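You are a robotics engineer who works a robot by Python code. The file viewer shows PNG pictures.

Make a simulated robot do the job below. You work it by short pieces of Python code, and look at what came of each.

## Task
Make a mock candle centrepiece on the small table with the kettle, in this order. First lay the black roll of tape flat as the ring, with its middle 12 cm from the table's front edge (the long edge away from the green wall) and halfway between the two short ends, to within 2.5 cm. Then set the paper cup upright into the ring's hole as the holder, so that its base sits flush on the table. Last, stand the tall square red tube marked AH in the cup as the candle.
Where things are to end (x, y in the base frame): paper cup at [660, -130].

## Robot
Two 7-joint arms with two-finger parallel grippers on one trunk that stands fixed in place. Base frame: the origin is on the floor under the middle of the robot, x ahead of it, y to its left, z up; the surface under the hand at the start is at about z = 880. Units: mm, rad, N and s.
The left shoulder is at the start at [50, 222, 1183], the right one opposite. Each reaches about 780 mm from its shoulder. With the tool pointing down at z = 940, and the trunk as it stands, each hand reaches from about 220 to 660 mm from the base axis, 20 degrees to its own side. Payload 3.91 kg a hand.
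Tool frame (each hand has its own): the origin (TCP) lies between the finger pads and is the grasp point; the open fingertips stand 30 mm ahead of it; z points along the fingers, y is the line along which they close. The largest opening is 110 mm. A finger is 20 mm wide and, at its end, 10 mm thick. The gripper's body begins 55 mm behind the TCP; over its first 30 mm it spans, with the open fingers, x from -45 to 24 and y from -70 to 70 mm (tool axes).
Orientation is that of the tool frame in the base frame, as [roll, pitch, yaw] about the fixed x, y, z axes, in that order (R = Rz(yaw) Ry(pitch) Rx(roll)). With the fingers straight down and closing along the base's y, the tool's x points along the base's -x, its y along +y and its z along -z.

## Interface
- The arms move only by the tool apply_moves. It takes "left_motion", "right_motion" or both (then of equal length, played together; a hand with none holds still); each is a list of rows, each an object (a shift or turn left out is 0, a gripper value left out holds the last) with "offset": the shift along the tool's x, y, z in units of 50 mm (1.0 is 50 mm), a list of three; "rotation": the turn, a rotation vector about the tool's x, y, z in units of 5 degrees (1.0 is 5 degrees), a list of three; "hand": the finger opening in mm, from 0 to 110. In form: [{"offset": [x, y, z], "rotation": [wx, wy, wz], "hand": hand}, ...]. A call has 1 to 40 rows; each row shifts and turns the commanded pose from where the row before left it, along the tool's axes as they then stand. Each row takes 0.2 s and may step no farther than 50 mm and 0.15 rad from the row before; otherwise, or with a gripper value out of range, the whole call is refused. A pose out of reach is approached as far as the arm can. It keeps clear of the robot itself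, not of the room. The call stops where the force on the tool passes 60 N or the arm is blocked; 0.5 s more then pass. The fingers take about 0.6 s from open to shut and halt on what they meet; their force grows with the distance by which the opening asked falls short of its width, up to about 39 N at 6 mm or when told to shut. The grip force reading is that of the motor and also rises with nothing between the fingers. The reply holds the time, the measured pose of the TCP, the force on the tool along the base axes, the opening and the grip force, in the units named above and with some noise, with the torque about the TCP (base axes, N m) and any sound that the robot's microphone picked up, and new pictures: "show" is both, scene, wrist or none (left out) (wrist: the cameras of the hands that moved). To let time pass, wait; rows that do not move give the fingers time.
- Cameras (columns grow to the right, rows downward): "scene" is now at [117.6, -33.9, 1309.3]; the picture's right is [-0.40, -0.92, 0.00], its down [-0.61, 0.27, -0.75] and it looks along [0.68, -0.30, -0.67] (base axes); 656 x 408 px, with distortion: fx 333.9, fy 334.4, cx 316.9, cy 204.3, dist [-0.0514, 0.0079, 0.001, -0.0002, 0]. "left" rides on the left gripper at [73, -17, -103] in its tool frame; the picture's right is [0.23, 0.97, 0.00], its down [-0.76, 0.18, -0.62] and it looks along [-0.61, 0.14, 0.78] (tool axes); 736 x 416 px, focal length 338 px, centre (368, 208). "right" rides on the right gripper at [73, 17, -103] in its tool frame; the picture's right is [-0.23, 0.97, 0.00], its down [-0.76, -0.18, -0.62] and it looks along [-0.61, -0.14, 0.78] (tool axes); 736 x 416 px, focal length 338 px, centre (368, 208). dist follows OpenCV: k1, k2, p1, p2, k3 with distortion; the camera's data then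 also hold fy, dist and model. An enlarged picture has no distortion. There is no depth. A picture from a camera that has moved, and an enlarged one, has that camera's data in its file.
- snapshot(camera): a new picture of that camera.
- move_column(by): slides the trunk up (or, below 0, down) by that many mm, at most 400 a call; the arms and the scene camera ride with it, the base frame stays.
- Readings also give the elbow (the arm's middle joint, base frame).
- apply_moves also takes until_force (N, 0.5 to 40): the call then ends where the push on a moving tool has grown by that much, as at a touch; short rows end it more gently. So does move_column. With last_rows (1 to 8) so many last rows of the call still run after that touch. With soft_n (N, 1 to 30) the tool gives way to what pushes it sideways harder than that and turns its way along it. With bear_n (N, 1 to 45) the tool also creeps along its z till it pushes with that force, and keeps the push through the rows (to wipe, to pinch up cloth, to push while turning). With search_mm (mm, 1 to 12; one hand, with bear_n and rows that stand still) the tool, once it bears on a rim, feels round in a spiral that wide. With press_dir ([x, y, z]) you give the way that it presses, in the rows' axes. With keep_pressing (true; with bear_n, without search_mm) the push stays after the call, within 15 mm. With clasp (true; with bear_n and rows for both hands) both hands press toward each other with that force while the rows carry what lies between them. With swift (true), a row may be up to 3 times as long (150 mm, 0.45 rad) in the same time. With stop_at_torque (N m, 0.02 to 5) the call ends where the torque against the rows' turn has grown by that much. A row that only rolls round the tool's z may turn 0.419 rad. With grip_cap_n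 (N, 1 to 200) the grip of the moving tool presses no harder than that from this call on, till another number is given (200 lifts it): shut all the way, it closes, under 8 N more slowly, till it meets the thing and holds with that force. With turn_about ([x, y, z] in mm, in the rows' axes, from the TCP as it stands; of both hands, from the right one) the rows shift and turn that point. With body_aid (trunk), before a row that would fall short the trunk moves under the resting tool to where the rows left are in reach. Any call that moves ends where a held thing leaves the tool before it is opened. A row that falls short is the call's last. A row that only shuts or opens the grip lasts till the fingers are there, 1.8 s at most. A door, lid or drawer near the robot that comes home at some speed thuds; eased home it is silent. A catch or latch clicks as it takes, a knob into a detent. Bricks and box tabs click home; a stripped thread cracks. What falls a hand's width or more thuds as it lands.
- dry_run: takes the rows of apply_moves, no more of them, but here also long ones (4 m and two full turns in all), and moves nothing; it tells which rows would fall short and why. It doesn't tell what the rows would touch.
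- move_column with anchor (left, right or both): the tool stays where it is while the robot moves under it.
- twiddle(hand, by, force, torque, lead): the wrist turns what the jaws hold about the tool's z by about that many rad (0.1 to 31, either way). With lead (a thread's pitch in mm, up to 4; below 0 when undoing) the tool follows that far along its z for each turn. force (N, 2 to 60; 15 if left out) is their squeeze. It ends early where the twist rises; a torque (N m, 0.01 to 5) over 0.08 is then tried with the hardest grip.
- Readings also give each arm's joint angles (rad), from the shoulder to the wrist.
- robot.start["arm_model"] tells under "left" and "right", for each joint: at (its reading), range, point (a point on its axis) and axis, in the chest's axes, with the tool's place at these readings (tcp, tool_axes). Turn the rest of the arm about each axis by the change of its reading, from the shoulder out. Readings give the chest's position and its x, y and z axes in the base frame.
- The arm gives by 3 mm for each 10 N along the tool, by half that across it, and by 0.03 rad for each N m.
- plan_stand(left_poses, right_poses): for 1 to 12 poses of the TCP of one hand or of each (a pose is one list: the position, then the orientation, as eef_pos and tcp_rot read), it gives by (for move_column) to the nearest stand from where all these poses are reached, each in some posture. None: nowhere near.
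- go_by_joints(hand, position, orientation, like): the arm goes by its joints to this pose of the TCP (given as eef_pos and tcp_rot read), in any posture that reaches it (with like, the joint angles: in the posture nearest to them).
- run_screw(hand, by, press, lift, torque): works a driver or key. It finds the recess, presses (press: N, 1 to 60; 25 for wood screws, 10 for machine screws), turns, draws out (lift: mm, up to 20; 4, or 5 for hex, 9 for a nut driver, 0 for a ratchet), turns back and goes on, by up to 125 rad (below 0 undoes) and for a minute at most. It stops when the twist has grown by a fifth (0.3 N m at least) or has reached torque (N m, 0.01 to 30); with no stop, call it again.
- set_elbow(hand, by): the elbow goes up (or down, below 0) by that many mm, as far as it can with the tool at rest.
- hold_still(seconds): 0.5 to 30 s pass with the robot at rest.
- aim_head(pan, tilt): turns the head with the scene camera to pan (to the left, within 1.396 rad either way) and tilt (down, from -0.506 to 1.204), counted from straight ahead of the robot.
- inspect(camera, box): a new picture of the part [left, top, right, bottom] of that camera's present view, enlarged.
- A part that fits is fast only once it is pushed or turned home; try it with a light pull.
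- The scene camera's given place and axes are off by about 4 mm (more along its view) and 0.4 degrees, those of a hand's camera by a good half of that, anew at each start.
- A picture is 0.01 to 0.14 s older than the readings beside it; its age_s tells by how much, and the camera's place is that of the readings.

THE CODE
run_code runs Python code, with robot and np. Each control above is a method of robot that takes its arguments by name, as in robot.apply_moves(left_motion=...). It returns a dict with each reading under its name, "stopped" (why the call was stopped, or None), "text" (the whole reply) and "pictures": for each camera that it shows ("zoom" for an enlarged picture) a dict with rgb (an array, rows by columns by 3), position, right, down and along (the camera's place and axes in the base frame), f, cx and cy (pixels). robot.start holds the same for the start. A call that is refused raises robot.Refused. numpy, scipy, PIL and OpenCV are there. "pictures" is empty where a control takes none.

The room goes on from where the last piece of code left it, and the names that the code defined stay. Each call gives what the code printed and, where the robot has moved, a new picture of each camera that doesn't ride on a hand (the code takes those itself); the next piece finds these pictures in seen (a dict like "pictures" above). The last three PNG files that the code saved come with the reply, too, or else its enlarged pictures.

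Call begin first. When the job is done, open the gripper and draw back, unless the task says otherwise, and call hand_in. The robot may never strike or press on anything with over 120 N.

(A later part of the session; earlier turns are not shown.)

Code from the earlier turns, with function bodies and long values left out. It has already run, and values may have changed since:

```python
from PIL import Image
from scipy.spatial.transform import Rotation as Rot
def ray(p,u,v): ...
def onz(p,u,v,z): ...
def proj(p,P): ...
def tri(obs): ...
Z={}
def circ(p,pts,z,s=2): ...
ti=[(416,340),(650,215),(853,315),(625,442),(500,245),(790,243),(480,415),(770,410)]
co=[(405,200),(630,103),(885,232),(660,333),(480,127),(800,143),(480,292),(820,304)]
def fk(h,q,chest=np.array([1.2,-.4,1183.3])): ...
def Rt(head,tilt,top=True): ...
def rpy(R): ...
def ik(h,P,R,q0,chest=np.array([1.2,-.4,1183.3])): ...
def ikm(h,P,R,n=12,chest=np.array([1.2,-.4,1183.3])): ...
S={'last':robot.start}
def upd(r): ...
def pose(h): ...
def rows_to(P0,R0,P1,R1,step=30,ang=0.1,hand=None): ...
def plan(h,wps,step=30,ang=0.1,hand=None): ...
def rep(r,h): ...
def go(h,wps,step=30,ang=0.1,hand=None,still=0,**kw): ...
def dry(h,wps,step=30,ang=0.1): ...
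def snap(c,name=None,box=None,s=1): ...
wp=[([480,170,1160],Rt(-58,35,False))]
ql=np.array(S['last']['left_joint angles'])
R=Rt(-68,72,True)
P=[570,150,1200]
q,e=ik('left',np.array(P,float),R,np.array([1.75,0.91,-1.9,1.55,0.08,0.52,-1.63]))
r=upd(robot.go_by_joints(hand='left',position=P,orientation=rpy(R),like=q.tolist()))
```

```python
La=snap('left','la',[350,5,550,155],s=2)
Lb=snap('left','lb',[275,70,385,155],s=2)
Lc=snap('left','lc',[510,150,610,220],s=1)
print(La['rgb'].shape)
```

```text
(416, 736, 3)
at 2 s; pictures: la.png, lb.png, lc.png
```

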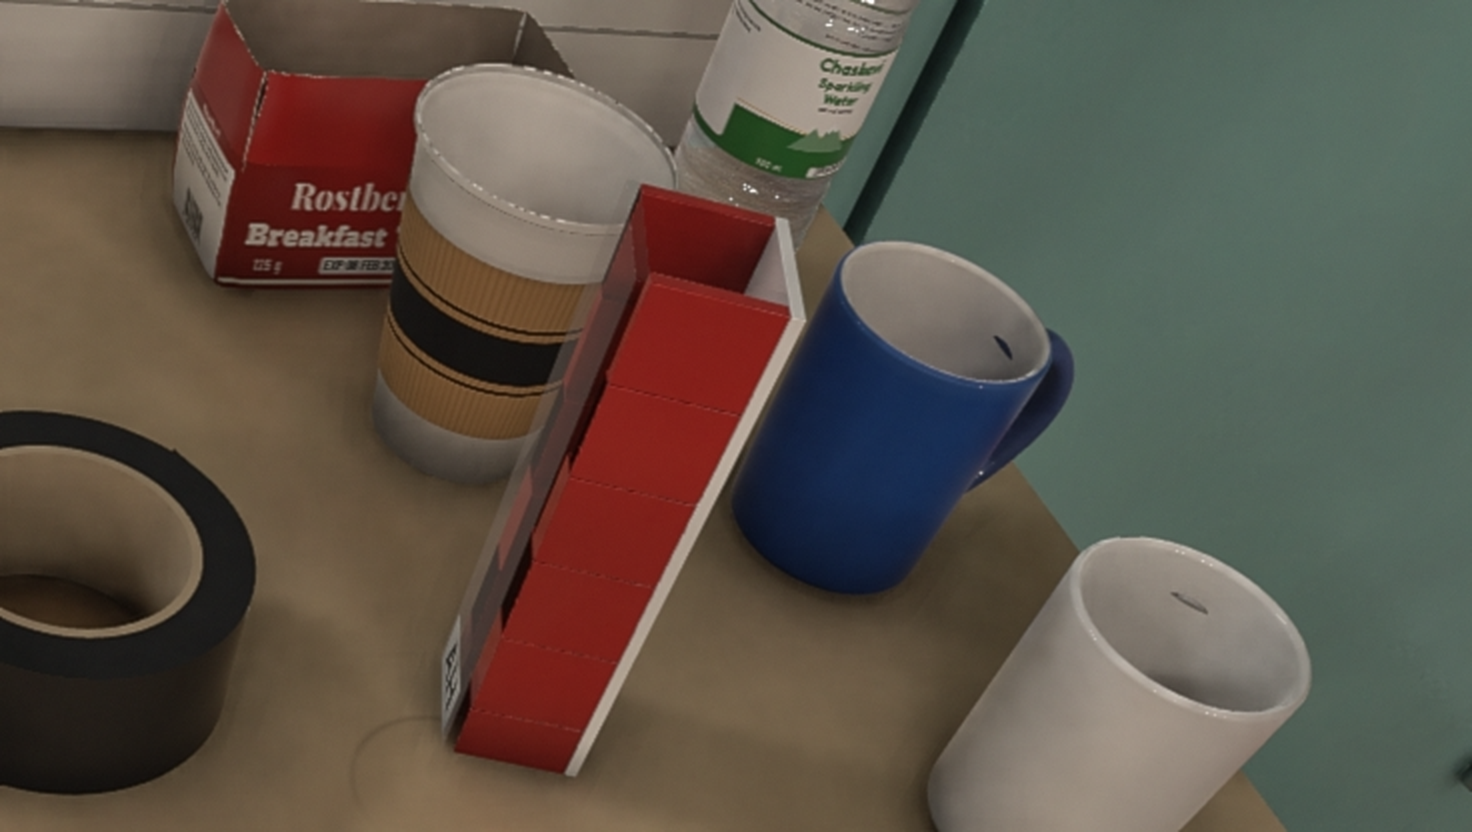

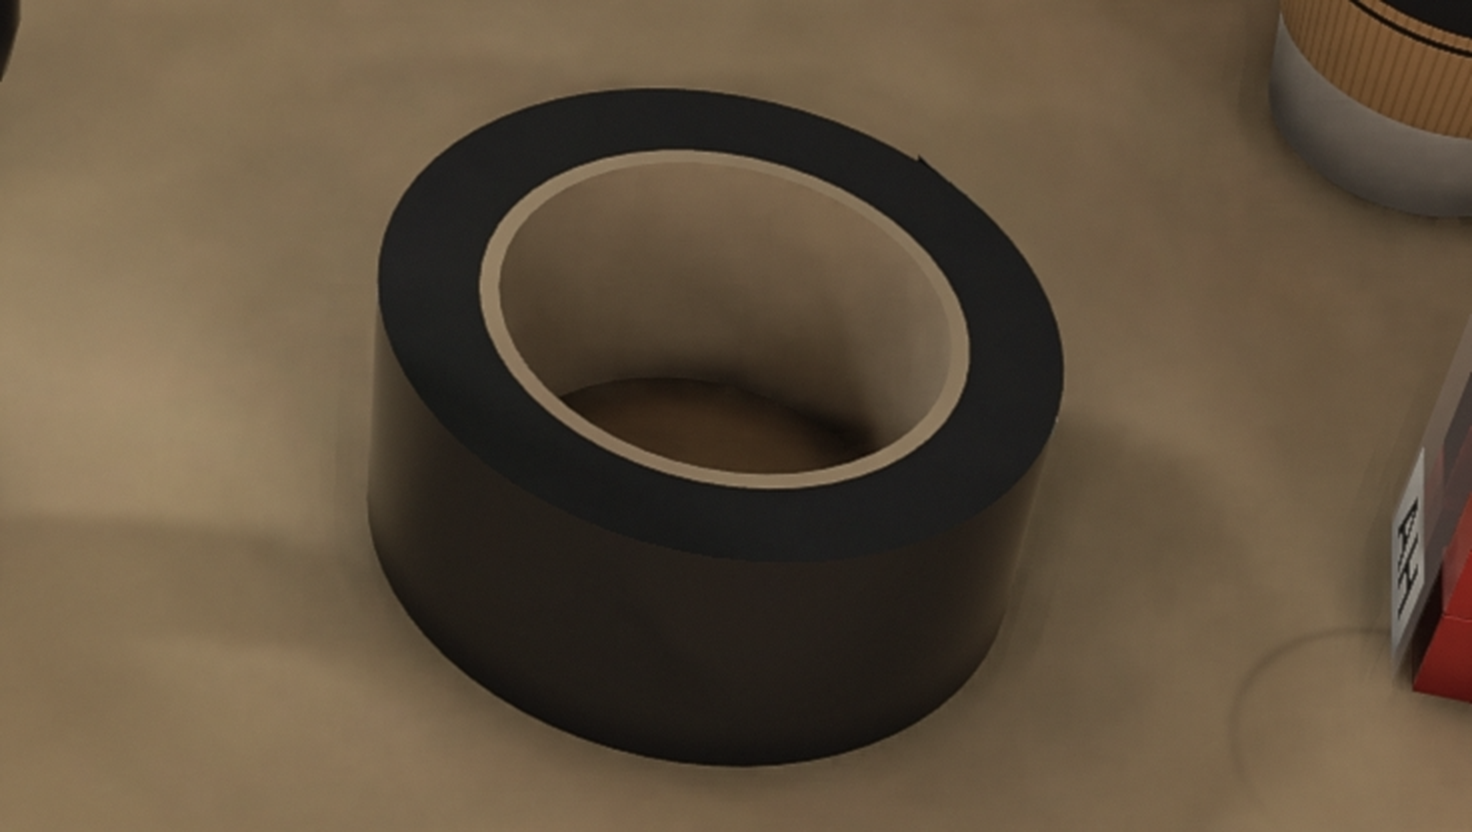

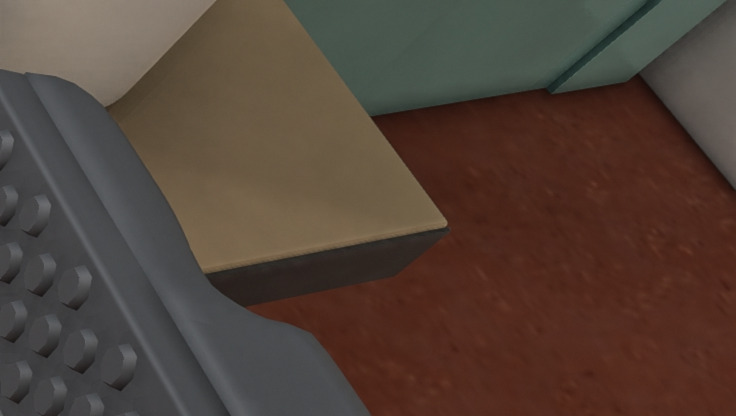

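```python
print('corner',tri([(Z['b'],329,258),(Lc,446,223)]))
print('tube bottom white',tri([(Z['tu'],574/2,797/2),(La,576/2,776/2)]))
print('tube bottom red',tri([(Z['tu'],457/2,727/2),(La,455/2,750/2)]))
print('tube top white',tri([(Z['tu'],582/2,175/2),(La,806/2,320/2)]))
print('tube top white2',tri([(Z['tu'],726/2,103/2),(La,788/2,219/2)]))
print('tube top red2',tri([(Z['tu'],583/2,46/2),(La,642/2,185/2)]))
li=[(499,285),(680,162),(950,345),(770,474),(560,397),(560,193),(860,215),(900,435)]
lo=[(378,275),(650,88),(1063,370),(790,560),(480,130),(500,465),(1000,500)]
for z in (924,928,932): print(z,circ(Lb,li,z),circ(Lb,lo,z),circ(Z['t'],ti,z))
print(circ(Lb,[(740,766),(370,520),(1000,625),(500,698),(900,730)],880))
lc=[(415,115),(500,63),(600,95),(672,155),(580,229),(470,185)]
for z in (986,990,994): print(z,circ(La,lc,z),circ(Z['cu'],co,z))
```

```text
corner (array([ 287.09, -332.35,  884.21]), [0.4, 0.4])
tube bottom white (array([ 576.2 , -240.62,  886.15]), [0.7, 0.7])
tube bottom red (array([ 613.89, -224.97,  885.96]), [0.5, 0.5])
tube top white (array([ 576.24, -241.47, 1052.27]), [0.6, 0.6])
tube top white2 (array([ 594.15, -283.31, 1052.17]), [0.5, 0.5])
tube top red2 (array([ 631.48, -266.4 , 1052.14]), [0.8, 0.8])
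924 (array([ 741.35, -186.22,   37.94]), np.float64(0.3)) (array([ 741.04, -186.64,   57.63]), np.float64(0.6)) (array([ 754.15, -182.2 ,   38.12]), np.float64(0.8))
928 (array([ 739.4 , -181.82,   37.53]), np.float64(0.3)) (array([ 739.09, -182.22,   57.02]), np.float64(0.6)) (array([ 747.54, -180.66,   37.73]), np.float64(0.8))
932 (array([ 737.45, -177.41,   37.13]), np.float64(0.3)) (array([ 737.15, -177.81,   56.41]), np.float64(0.6)) (array([ 740.93, -179.12,   37.33]), np.float64(0.7))
(array([ 739.34, -181.89,   57.04]), np.float64(0.1))
986 (array([ 684.47, -393.32,   46.29]), np.float64(1.1)) (array([ 697.21, -386.6 ,   46.84]), np.float64(1.9))
990 (array([ 682.86, -385.4 ,   45.7 ]), np.float64(1.1)) (array([ 690.04, -382.24,   46.26]), np.float64(1.9))
994 (array([ 681.25, -377.48,   45.11]), np.float64(1.1)) (array([ 682.87, -377.88,   45.68]), np.float64(1.9))
at 2 s; pictures: none, as the robot has not moved
```

```python
r=robot.aim_head(pan=-1.3,tilt=0.6);Image.fromarray(r['pictures']['scene']['rgb']).save('look.png')
r=upd(robot.aim_head(pan=-0.35,tilt=0.62))
ch=np.array([1.2,-.4,1083.3])
qr=np.array([1.6,0.8,-1.9,1.5,-1.8,0.6,0.6])
for P,R,c in [([520,-200,1200],Rt(0,50),None),([600,-133,1050],Rt(0,50),ch),([735,-133,922],Rt(0,50),ch),([655,-82,922],Rt(0,50),ch)]:
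    q,e=ik('right',np.array(P,float),R,qr,*([c] if c is not None else []));print(q,e,fk('right',q,*([c] if c is not None else []))[2][3])
```

```text
[ 2.12  0.9  -1.74  1.99 -1.94  1.27  1.16] 0.002122865828663256 [ 224.1  -443.52 1284.64]
[ 1.96  0.59 -1.81  1.67 -2.06  1.14  1.24] 0.002179067037490828 [ 291.8  -371.38 1177.88]
[ 1.64  0.24 -1.9   0.88 -2.02  0.73  0.98] 0.0019307748376465855 [ 344.33 -276.26 1096.12]
[ 1.66  0.35 -1.84  1.36 -2.31  0.99  1.35] 0.0027075738658470113 [ 336.96 -305.92 1102.58]
at 5 s; pictures: scene, look.png
```

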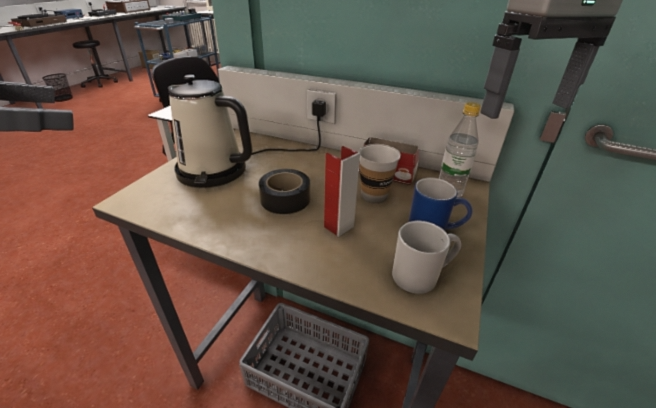

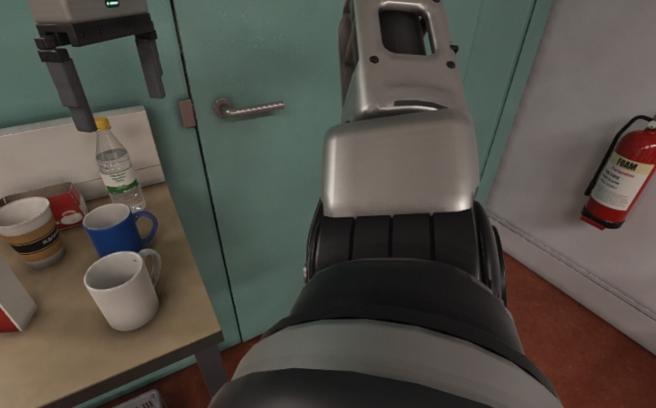

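```python
R=Rt(0,50);P=[540,-220,1240]
q,e=ik('right',np.array(P,float),R,np.array([2.12,0.9,-1.74,1.99,-1.94,1.27,1.16]));print(q,e)
qa=np.array(S['last']['right_joint angles'])
for t in np.linspace(0,1,9):
    p,r_,pts=fk('right',qa+(q-qa)*t);print(p,pts[3])
try:
    r=upd(robot.go_by_joints(hand='right',position=P,orientation=rpy(R),like=q.tolist()));rep(r,'right')
    R1=snap('right',s=1.5)
except robot.Refused as ex: print(ex)
```

```text
[ 2.16  0.89 -1.71  1.84 -1.85  1.28  1.  ] 0.0006063260211373094
[ 394.53 -402.29 1215.45] [ 115.42 -456.91 1356.34]
[ 431.06 -535.05 1231.74] [  64.78 -486.18 1322.25]
[ 455.72 -616.73 1264.02] [  40.16 -506.91 1272.84]
[ 491.3  -611.47 1301.13] [  45.11 -518.23 1222.5 ]
[ 530.2  -514.24 1332.55] [  75.95 -519.84 1185.59]
[ 543.58 -360.23 1334.36] [ 122.68 -512.   1172.89]
[ 529.12 -224.65 1288.33] [ 171.56 -495.45 1189.14]
[ 523.51 -177.66 1228.66] [ 208.43 -471.33 1232.12]
[ 540. -220. 1240.] [ 221.9  -440.97 1293.5 ]
right stop: None P [ 539.6 -220.  1238.4] head -0.2 tilt 50.1 ylev 0.1 F [-0.1, 0.2, 0.5] M [-0.02, -0.02, 0.0] w 110.0 gf 0.0 elbow [221.7, -437.7, 1292.7] q [2.149, 0.885, -1.698, 1.831, -1.854, 1.285, 1.004] chest 1183.5
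at 12 s; pictures: scene, right.png
```

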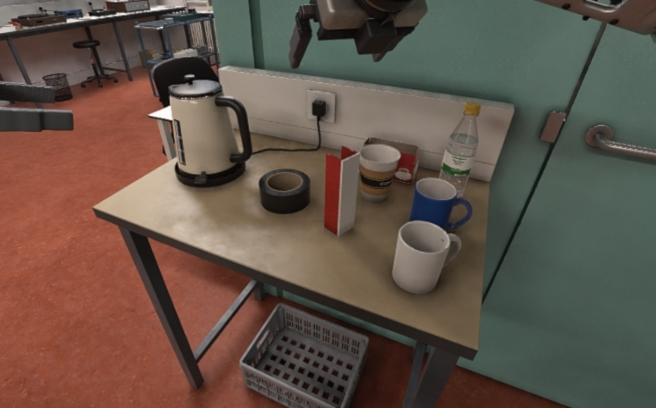

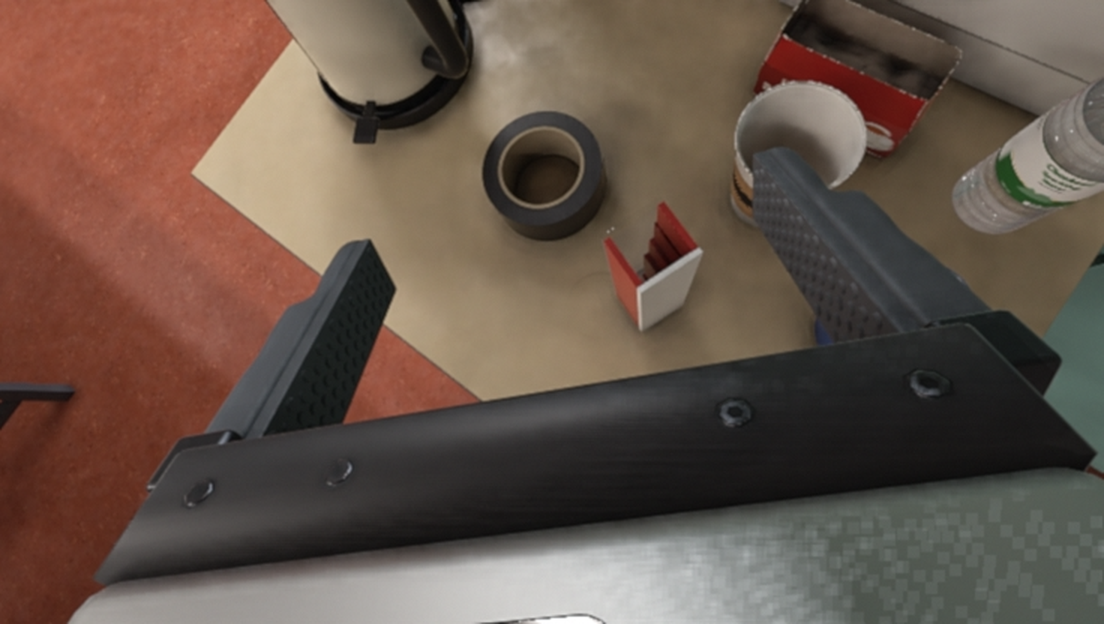

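```python
Ra=snap('right','ra',[305,65,495,225],s=2)
Rb=snap('right','rb',[90,85,200,145],s=1)
r=upd(robot.aim_head(pan=-0.55,tilt=0.2));Image.fromarray(r['pictures']['scene']['rgb']).resize((1312,816),Image.LANCZOS).save('look.png')
r=upd(robot.aim_head(pan=-0.3,tilt=0.55))
```

```text
at 14 s; pictures: scene, ra.png, rb.png, look.png
```

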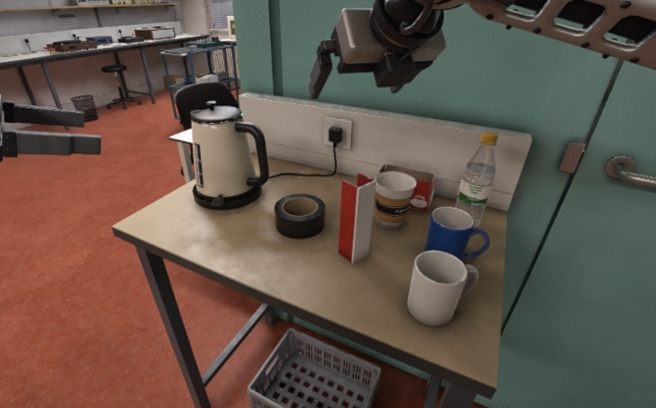

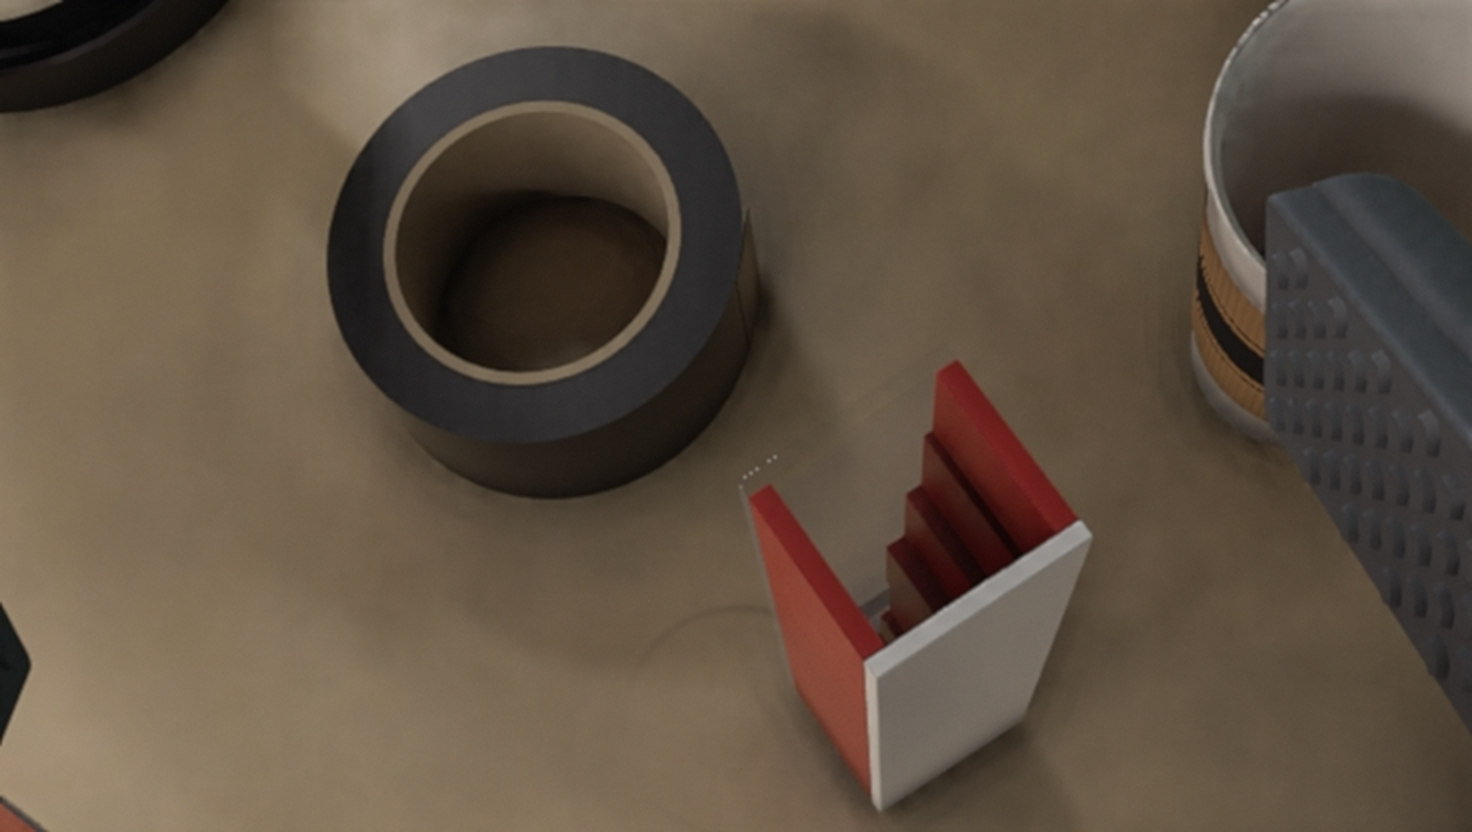

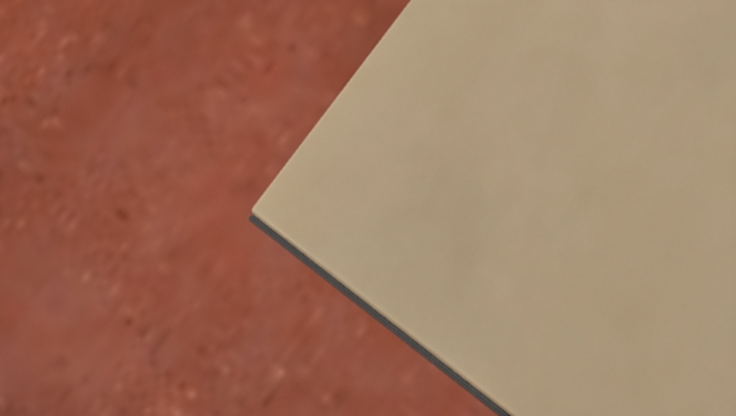

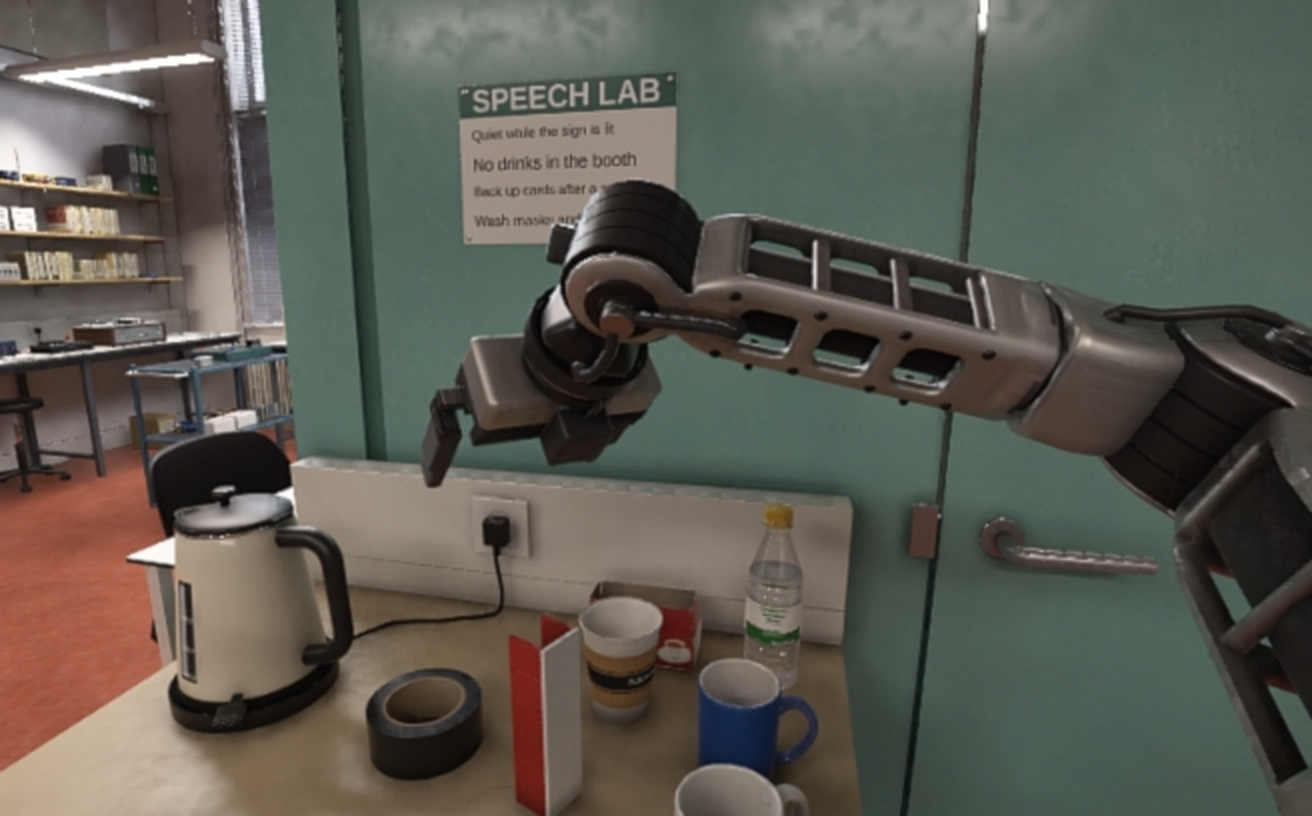

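```python
ri=[(396,250),(540,112),(667,230),(525,372),(440,153),(630,147),(435,335),(625,330)]
for z in (924,928,932): print(z,circ(Ra,ri,z),circ(Lb,li,z))
print('cornerL',onz(Rb,252,210,880),tri([(Rb,252,210),(Z['a'],155,206)]))
print('tube bottom white',tri([(Ra,881/2,810/2),(La,576/2,776/2)]))
print('tube top white',tri([(Ra,876/2,675/2),(La,806/2,320/2)]))
print('tube top white2',tri([(Ra,1091/2,535/2),(La,788/2,219/2)]))
print('tube top red2',tri([(Ra,956/2,360/2),(La,642/2,185/2)]))
TT=[onz(Ra,u/2,v/2,1050) for u,v in [(740,487),(876,675),(1091,535),(945,345)]];print(np.array(TT),np.mean(TT,0),[np.linalg.norm(TT[i]-TT[i-1]) for i in range(4)])
```

```text
924 (array([ 742.16, -183.76,   37.8 ]), np.float64(1.0)) (array([ 741.35, -186.22,   37.94]), np.float64(0.3))
928 (array([ 740.02, -184.25,   37.46]), np.float64(1.0)) (array([ 739.4 , -181.82,   37.53]), np.float64(0.3))
932 (array([ 737.88, -184.73,   37.11]), np.float64(0.9)) (array([ 737.45, -177.41,   37.13]), np.float64(0.3))
cornerL [858.22 238.13 880.  ] (array([857.22, 237.87, 884.65]), [3.2, 3.2])
tube bottom white (array([ 576.72, -249.25,  877.7 ]), [0.5, 0.5])
tube top white (array([ 576.75, -248.52, 1048.05]), [0.4, 0.4])
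tube top white2 (array([ 594.83, -290.43, 1048.29]), [0.3, 0.3])
tube top red2 (array([ 632.78, -273.73, 1047.73]), [0.4, 0.4])
[[ 616.54 -230.58 1050.  ]
 [ 576.73 -248.48 1050.  ]
 [ 594.68 -290.17 1050.  ]
 [ 635.62 -272.13 1050.  ]] [ 605.89 -260.34 1050.  ] [np.float64(45.71603991356317), np.float64(43.653861416205515), np.float64(45.3946297481564), np.float64(44.73400363513554)]
at 14 s; pictures: none, as the robot has not moved
```

```python
RT=Rt(0,50)
r=go('right',[([650,-138,1190],RT)],hand=56)
r=upd(robot.move_column(by=-100));rep(r,'right');rep(r,'left')
dry('right',[([735,-139,1000],RT),([735,-139,925],RT)],step=20)
```

```text
right stop: None P [ 646.6 -136.9 1191.8] head 0.2 tilt 49.8 ylev -0.0 F [0.4, -0.9, -0.4] M [0.02, -0.05, -0.02] w 56.0 gf 0.1 elbow [305.2, -342.8, 1285.0] q [1.967, 0.485, -1.749, 1.368, -1.934, 1.112, 1.004] chest 1181.7
right stop: None P [ 647.3 -137.9 1091.9] head 0.3 tilt 49.8 ylev -0.1 F [0.5, 0.6, 0.2] M [-0.01, 0.02, 0.02] w 56.0 gf 0.2 elbow [304.4, -342.6, 1189.8] q [1.976, 0.487, -1.772, 1.375, -1.93, 1.096, 1.016] chest 1086.5
left stop: None P [ 570.1  149.5 1100.7] head -68.0 tilt 72.1 ylev -0.2 F [-0.3, -0.3, -0.5] M [0.0, -0.02, -0.04] w 109.8 gf 0.2 elbow [239.3, 438.8, 1165.5] q [2.014, 0.867, -2.005, 1.433, -0.136, 0.728, -1.276] chest 1086.5
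every row is in reach
at 17 s; pictures: scene
```

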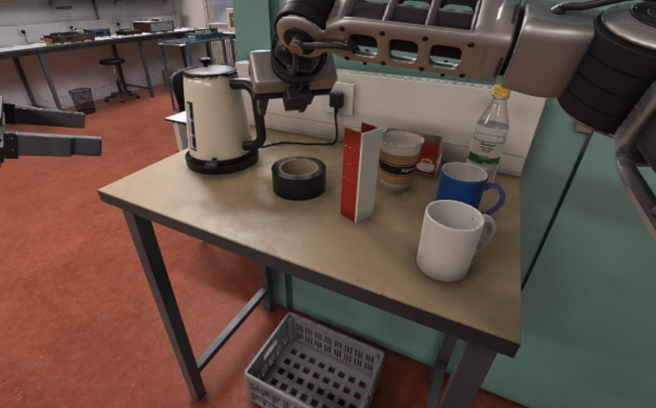

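```python
r=go('right',[([730,-139,1000],RT)],step=15,still=2)
R2=snap('right',s=1.5);L2=snap('left',s=1.5)
```

```text
right stop: None P [ 731.6 -141.4 1000.7] head -0.3 tilt 50.1 ylev 0.1 F [0.3, -0.4, -0.1] M [0.03, 0.01, 0.0] w 56.0 gf 0.0 elbow [335.6, -289.3, 1127.5] q [1.735, 0.288, -1.789, 0.915, -1.963, 0.86, 0.859] chest 1086.5
at 20 s; pictures: scene, right.png, left.png
```

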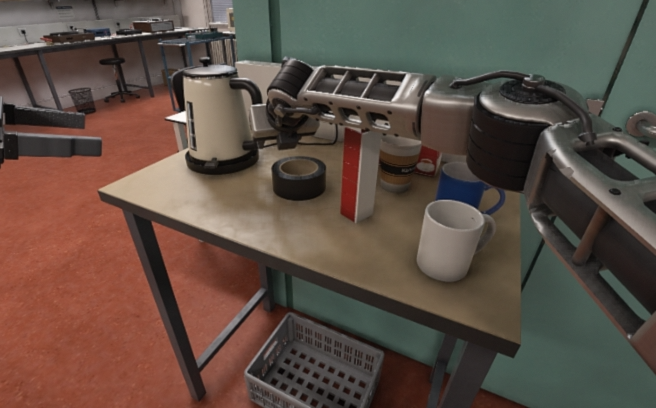

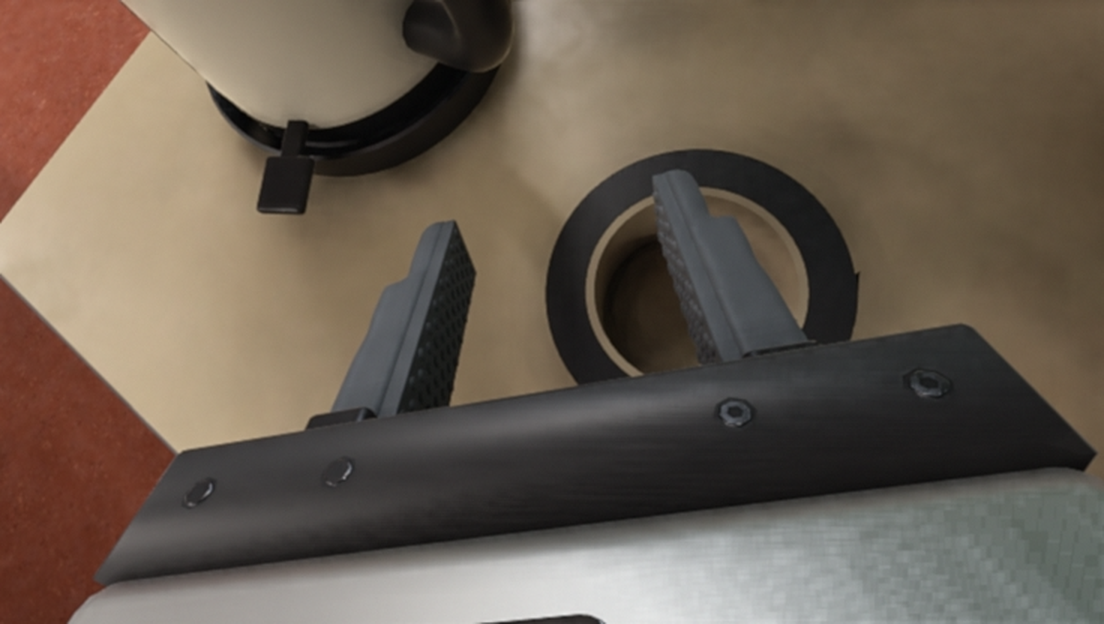

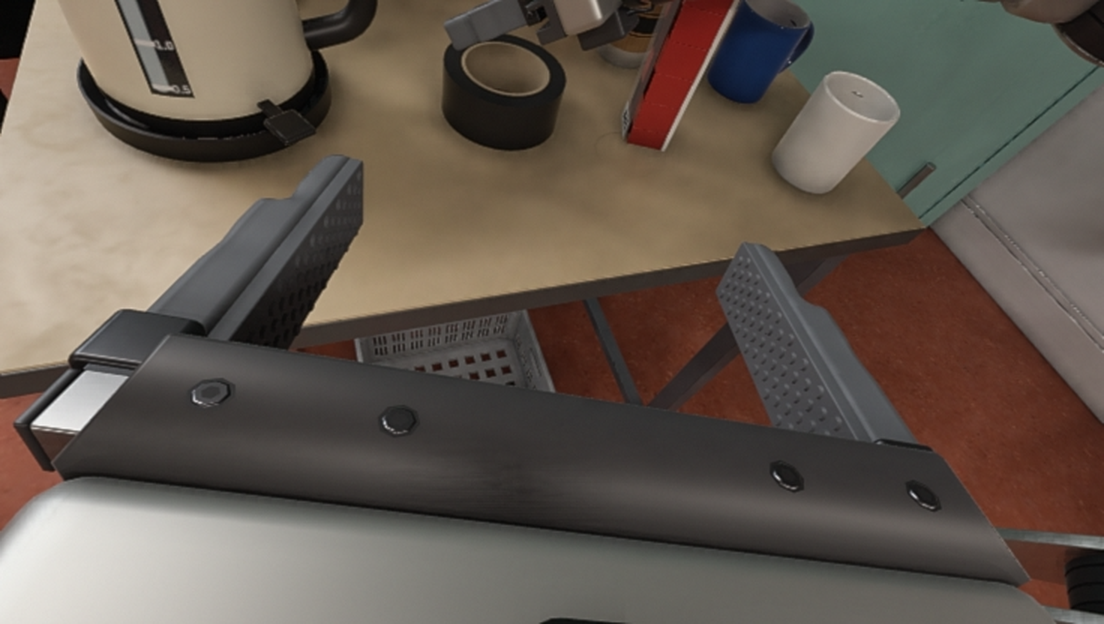

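```python
o=[(546,290),(695,149),(857,280),(600,189),(800,185),(575,380),(851,335),(560,235)]
i_=[(595,290),(745,206),(797,270),(630,220),(640,372),(795,305)]
for z in (926,928,930): print(circ(R2,o,z,1.5),circ(R2,i_,z,1.5))
r=go('left',[([570,150,1090],Rt(-68,88))],step=15)
L2=snap('left',s=1.5)
```

```text
(array([ 740.24, -185.  ,   57.26]), np.float64(1.2)) (array([ 740.66, -184.84,   37.66]), np.float64(0.9))
(array([ 739.82, -184.71,   56.67]), np.float64(1.2)) (array([ 740.23, -184.56,   37.28]), np.float64(0.9))
(array([ 739.39, -184.43,   56.08]), np.float64(1.2)) (array([ 739.8 , -184.28,   36.89]), np.float64(0.9))
left stop: None P [ 570.6  151.2 1090.4] head -68.2 tilt 88.0 ylev 0.3 F [0.4, -0.2, 0.2] M [0.03, -0.03, 0.0] w 109.8 gf 0.1 elbow [236.1, 452.6, 1109.0] q [1.707, 0.942, -1.735, 1.468, 0.087, 0.67, -1.593] chest 1086.5
at 21 s; pictures: scene, left.png
```

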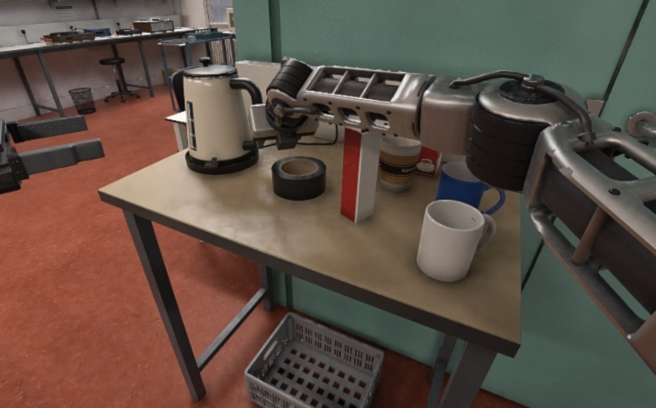

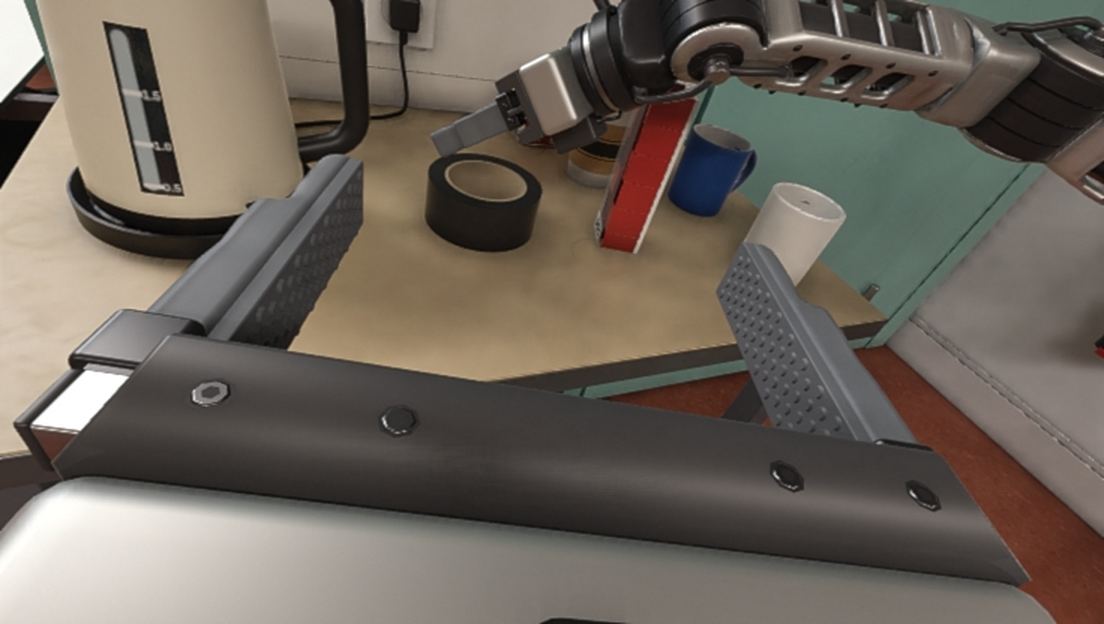

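```python
r=go('right',[([735,-141,955],RT)],step=12,until_force=8,still=2)
r=go('right',[([735,-141,924],RT)],step=8,until_force=6,still=2)
R3=snap('right',s=1.5);L3=snap('left',box=[230,20,470,190],s=1.5)
```

```text
right stop: None P [ 733.9 -141.5  955.9] head 0.2 tilt 50.1 ylev 0.1 F [0.1, 0.0, -0.4] M [-0.02, 0.01, 0.02] w 56.0 gf 0.1 elbow [341.0, -285.9, 1106.7] q [1.66, 0.283, -1.812, 0.906, -2.023, 0.791, 0.902] chest 1086.5
right stop: None P [ 736.2 -138.1  923.5] head -0.6 tilt 50.1 ylev 0.2 F [-0.9, -0.3, 0.6] M [0.01, 0.01, 0.01] w 56.0 gf 0.1 elbow [344.3, -278.8, 1088.8] q [1.604, 0.26, -1.827, 0.871, -2.072, 0.749, 0.949] chest 1086.5
at 25 s; pictures: scene, right.png, left.png
```

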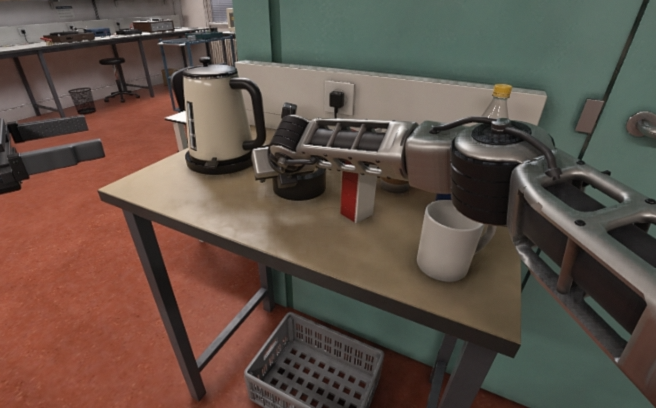

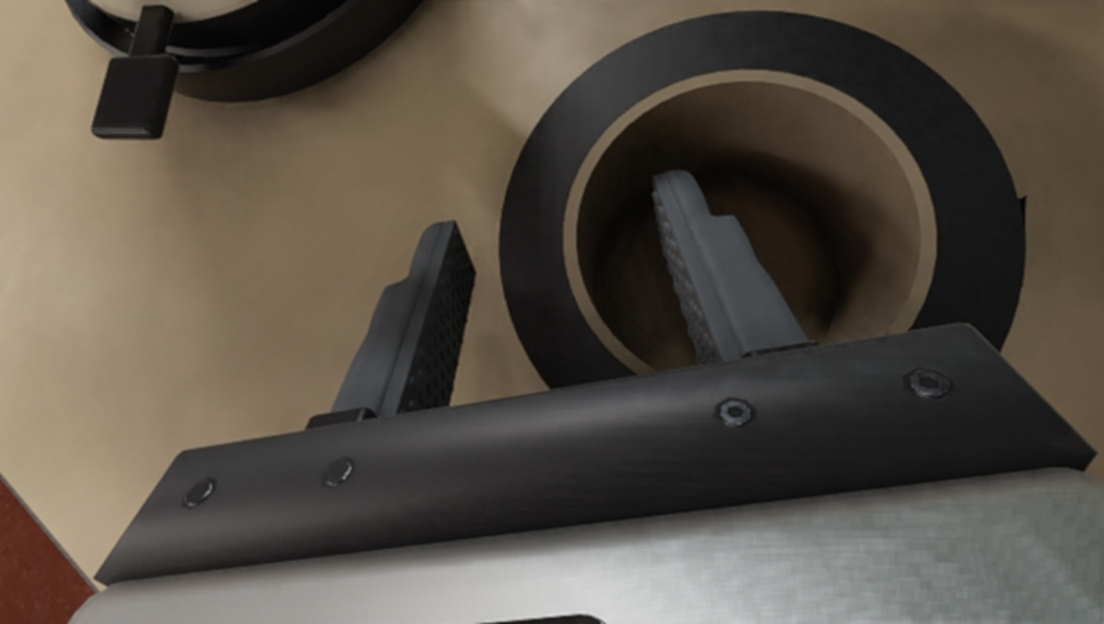

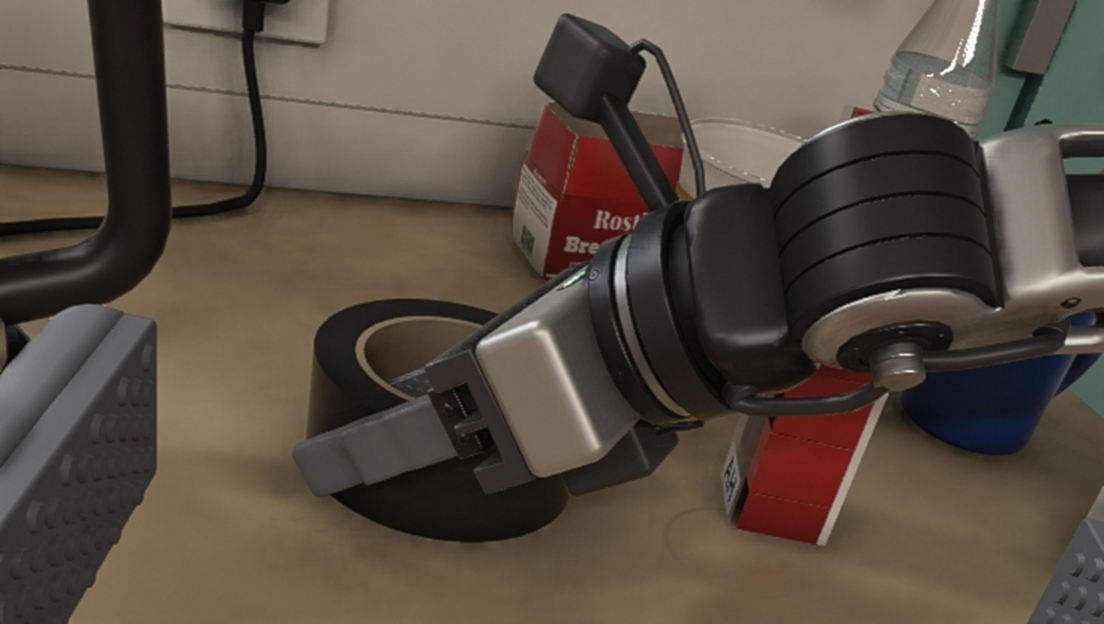

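```python
r=go('right',[([735.5,-141,923.5],None)],still=2)
r=upd(robot.apply_moves(right_motion=[{'hand':40},{'hand':34},{'hand':28},{'hand':22},{'hand':10},{},{},{}],grip_cap_n=35));rep(r,'right')
R3=snap('right',s=1.5);L3=snap('left',box=[230,20,470,190],s=1.5)
```

```text
right stop: None P [ 734.9 -141.2  923.6] head -0.6 tilt 50.1 ylev 0.2 F [-0.4, -0.3, -0.1] M [-0.02, -0.02, -0.01] w 56.0 gf 0.0 elbow [341.6, -284.9, 1088.9] q [1.606, 0.271, -1.827, 0.883, -2.073, 0.749, 0.951] chest 1086.5
right stop: None P [ 734.9 -141.1  924. ] head -0.3 tilt 49.8 ylev -0.0 F [-0.7, -0.3, 0.1] M [-0.04, 0.06, -0.03] w 26.9 gf 34.8 elbow [341.6, -284.9, 1088.9] q [1.606, 0.271, -1.826, 0.88, -2.066, 0.75, 0.944] chest 1086.5
at 28 s; pictures: scene, right.png, left.png
```

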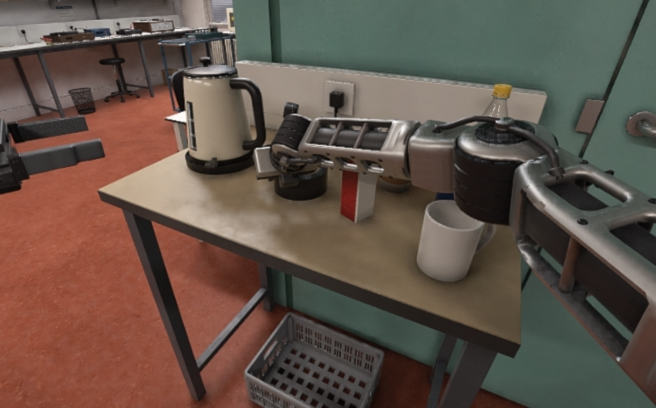

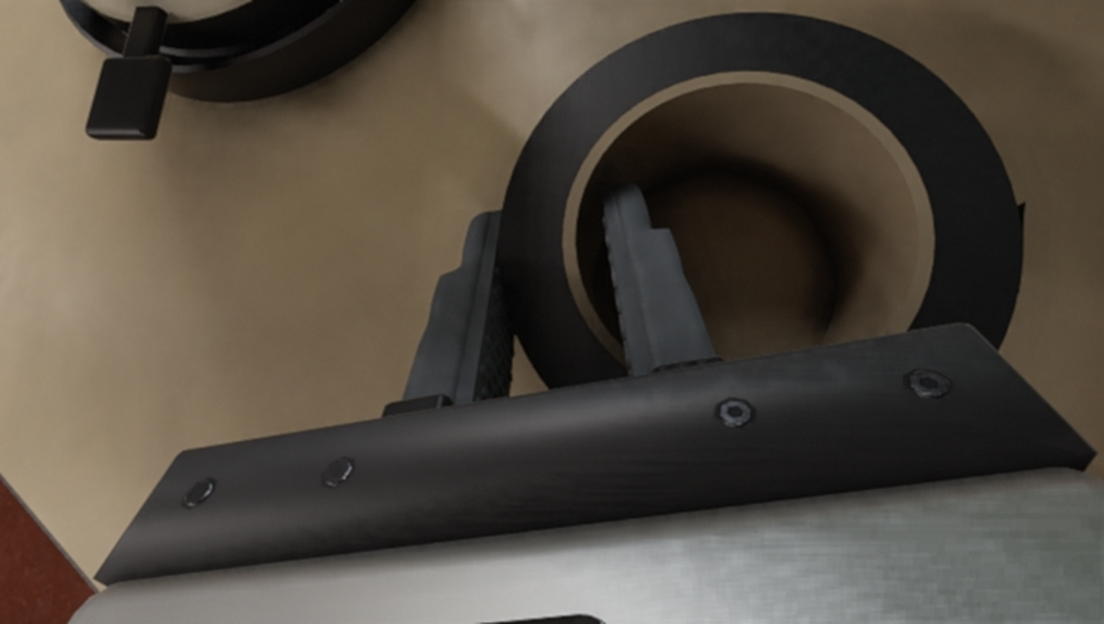

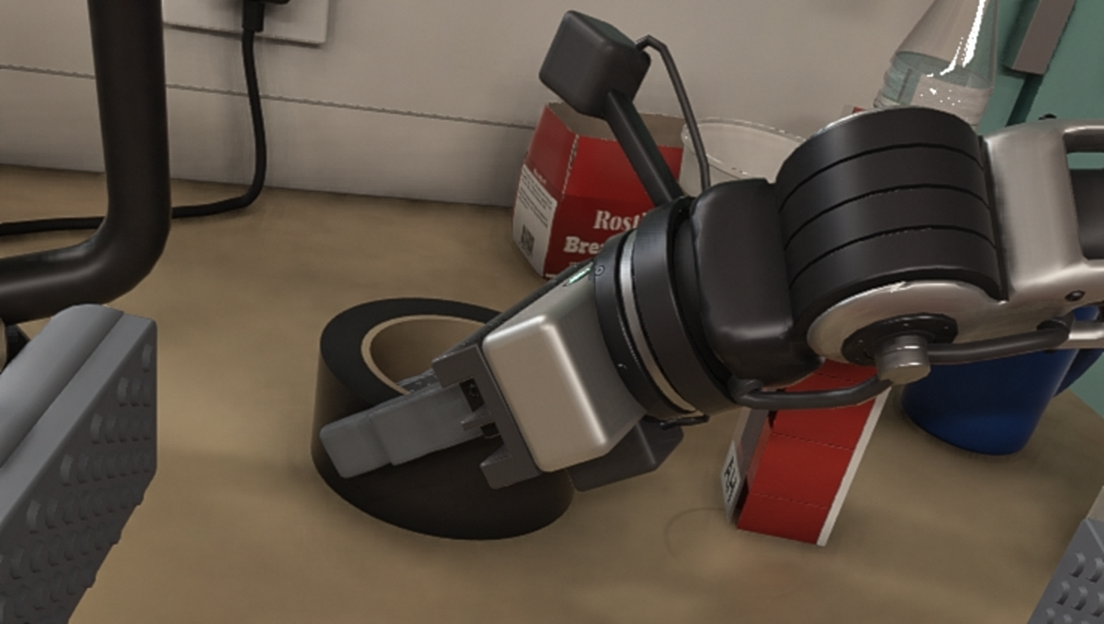

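```python
o=[(500,240),(765,12),(1022,260),(600,72),(920,68),(549,385),(1004,345)]
i_=[(576,245),(750,83),(920,240),(640,122),(860,125),(625,361)]
c,_=circ(R3,o,927,1.5);print(c,circ(R3,i_,927,1.5))
P,R=pose('right');off=np.r_[c[:2],927]-P;print(off)
r=go('right',[(P+[0,0,16],None)],step=5,still=3)
R4=snap('right',s=1.5);L3=snap('left',box=[230,20,470,190],s=1.5)
```

```text
[ 739.56 -187.09   57.58] (array([ 738.89, -186.49,   38.82]), np.float64(0.9))
[  4.66 -45.99   3.  ]
right stop: None P [ 734.7 -144.4  940.8] head -0.2 tilt 50.0 ylev -0.2 F [0.3, -0.1, -3.1] M [0.07, 0.03, 0.0] w 26.9 gf 34.3 elbow [343.7, -286.3, 1098.3] q [1.632, 0.284, -1.812, 0.901, -2.049, 0.775, 0.929] chest 1086.5
at 29 s; pictures: scene, right.png, left.png
```

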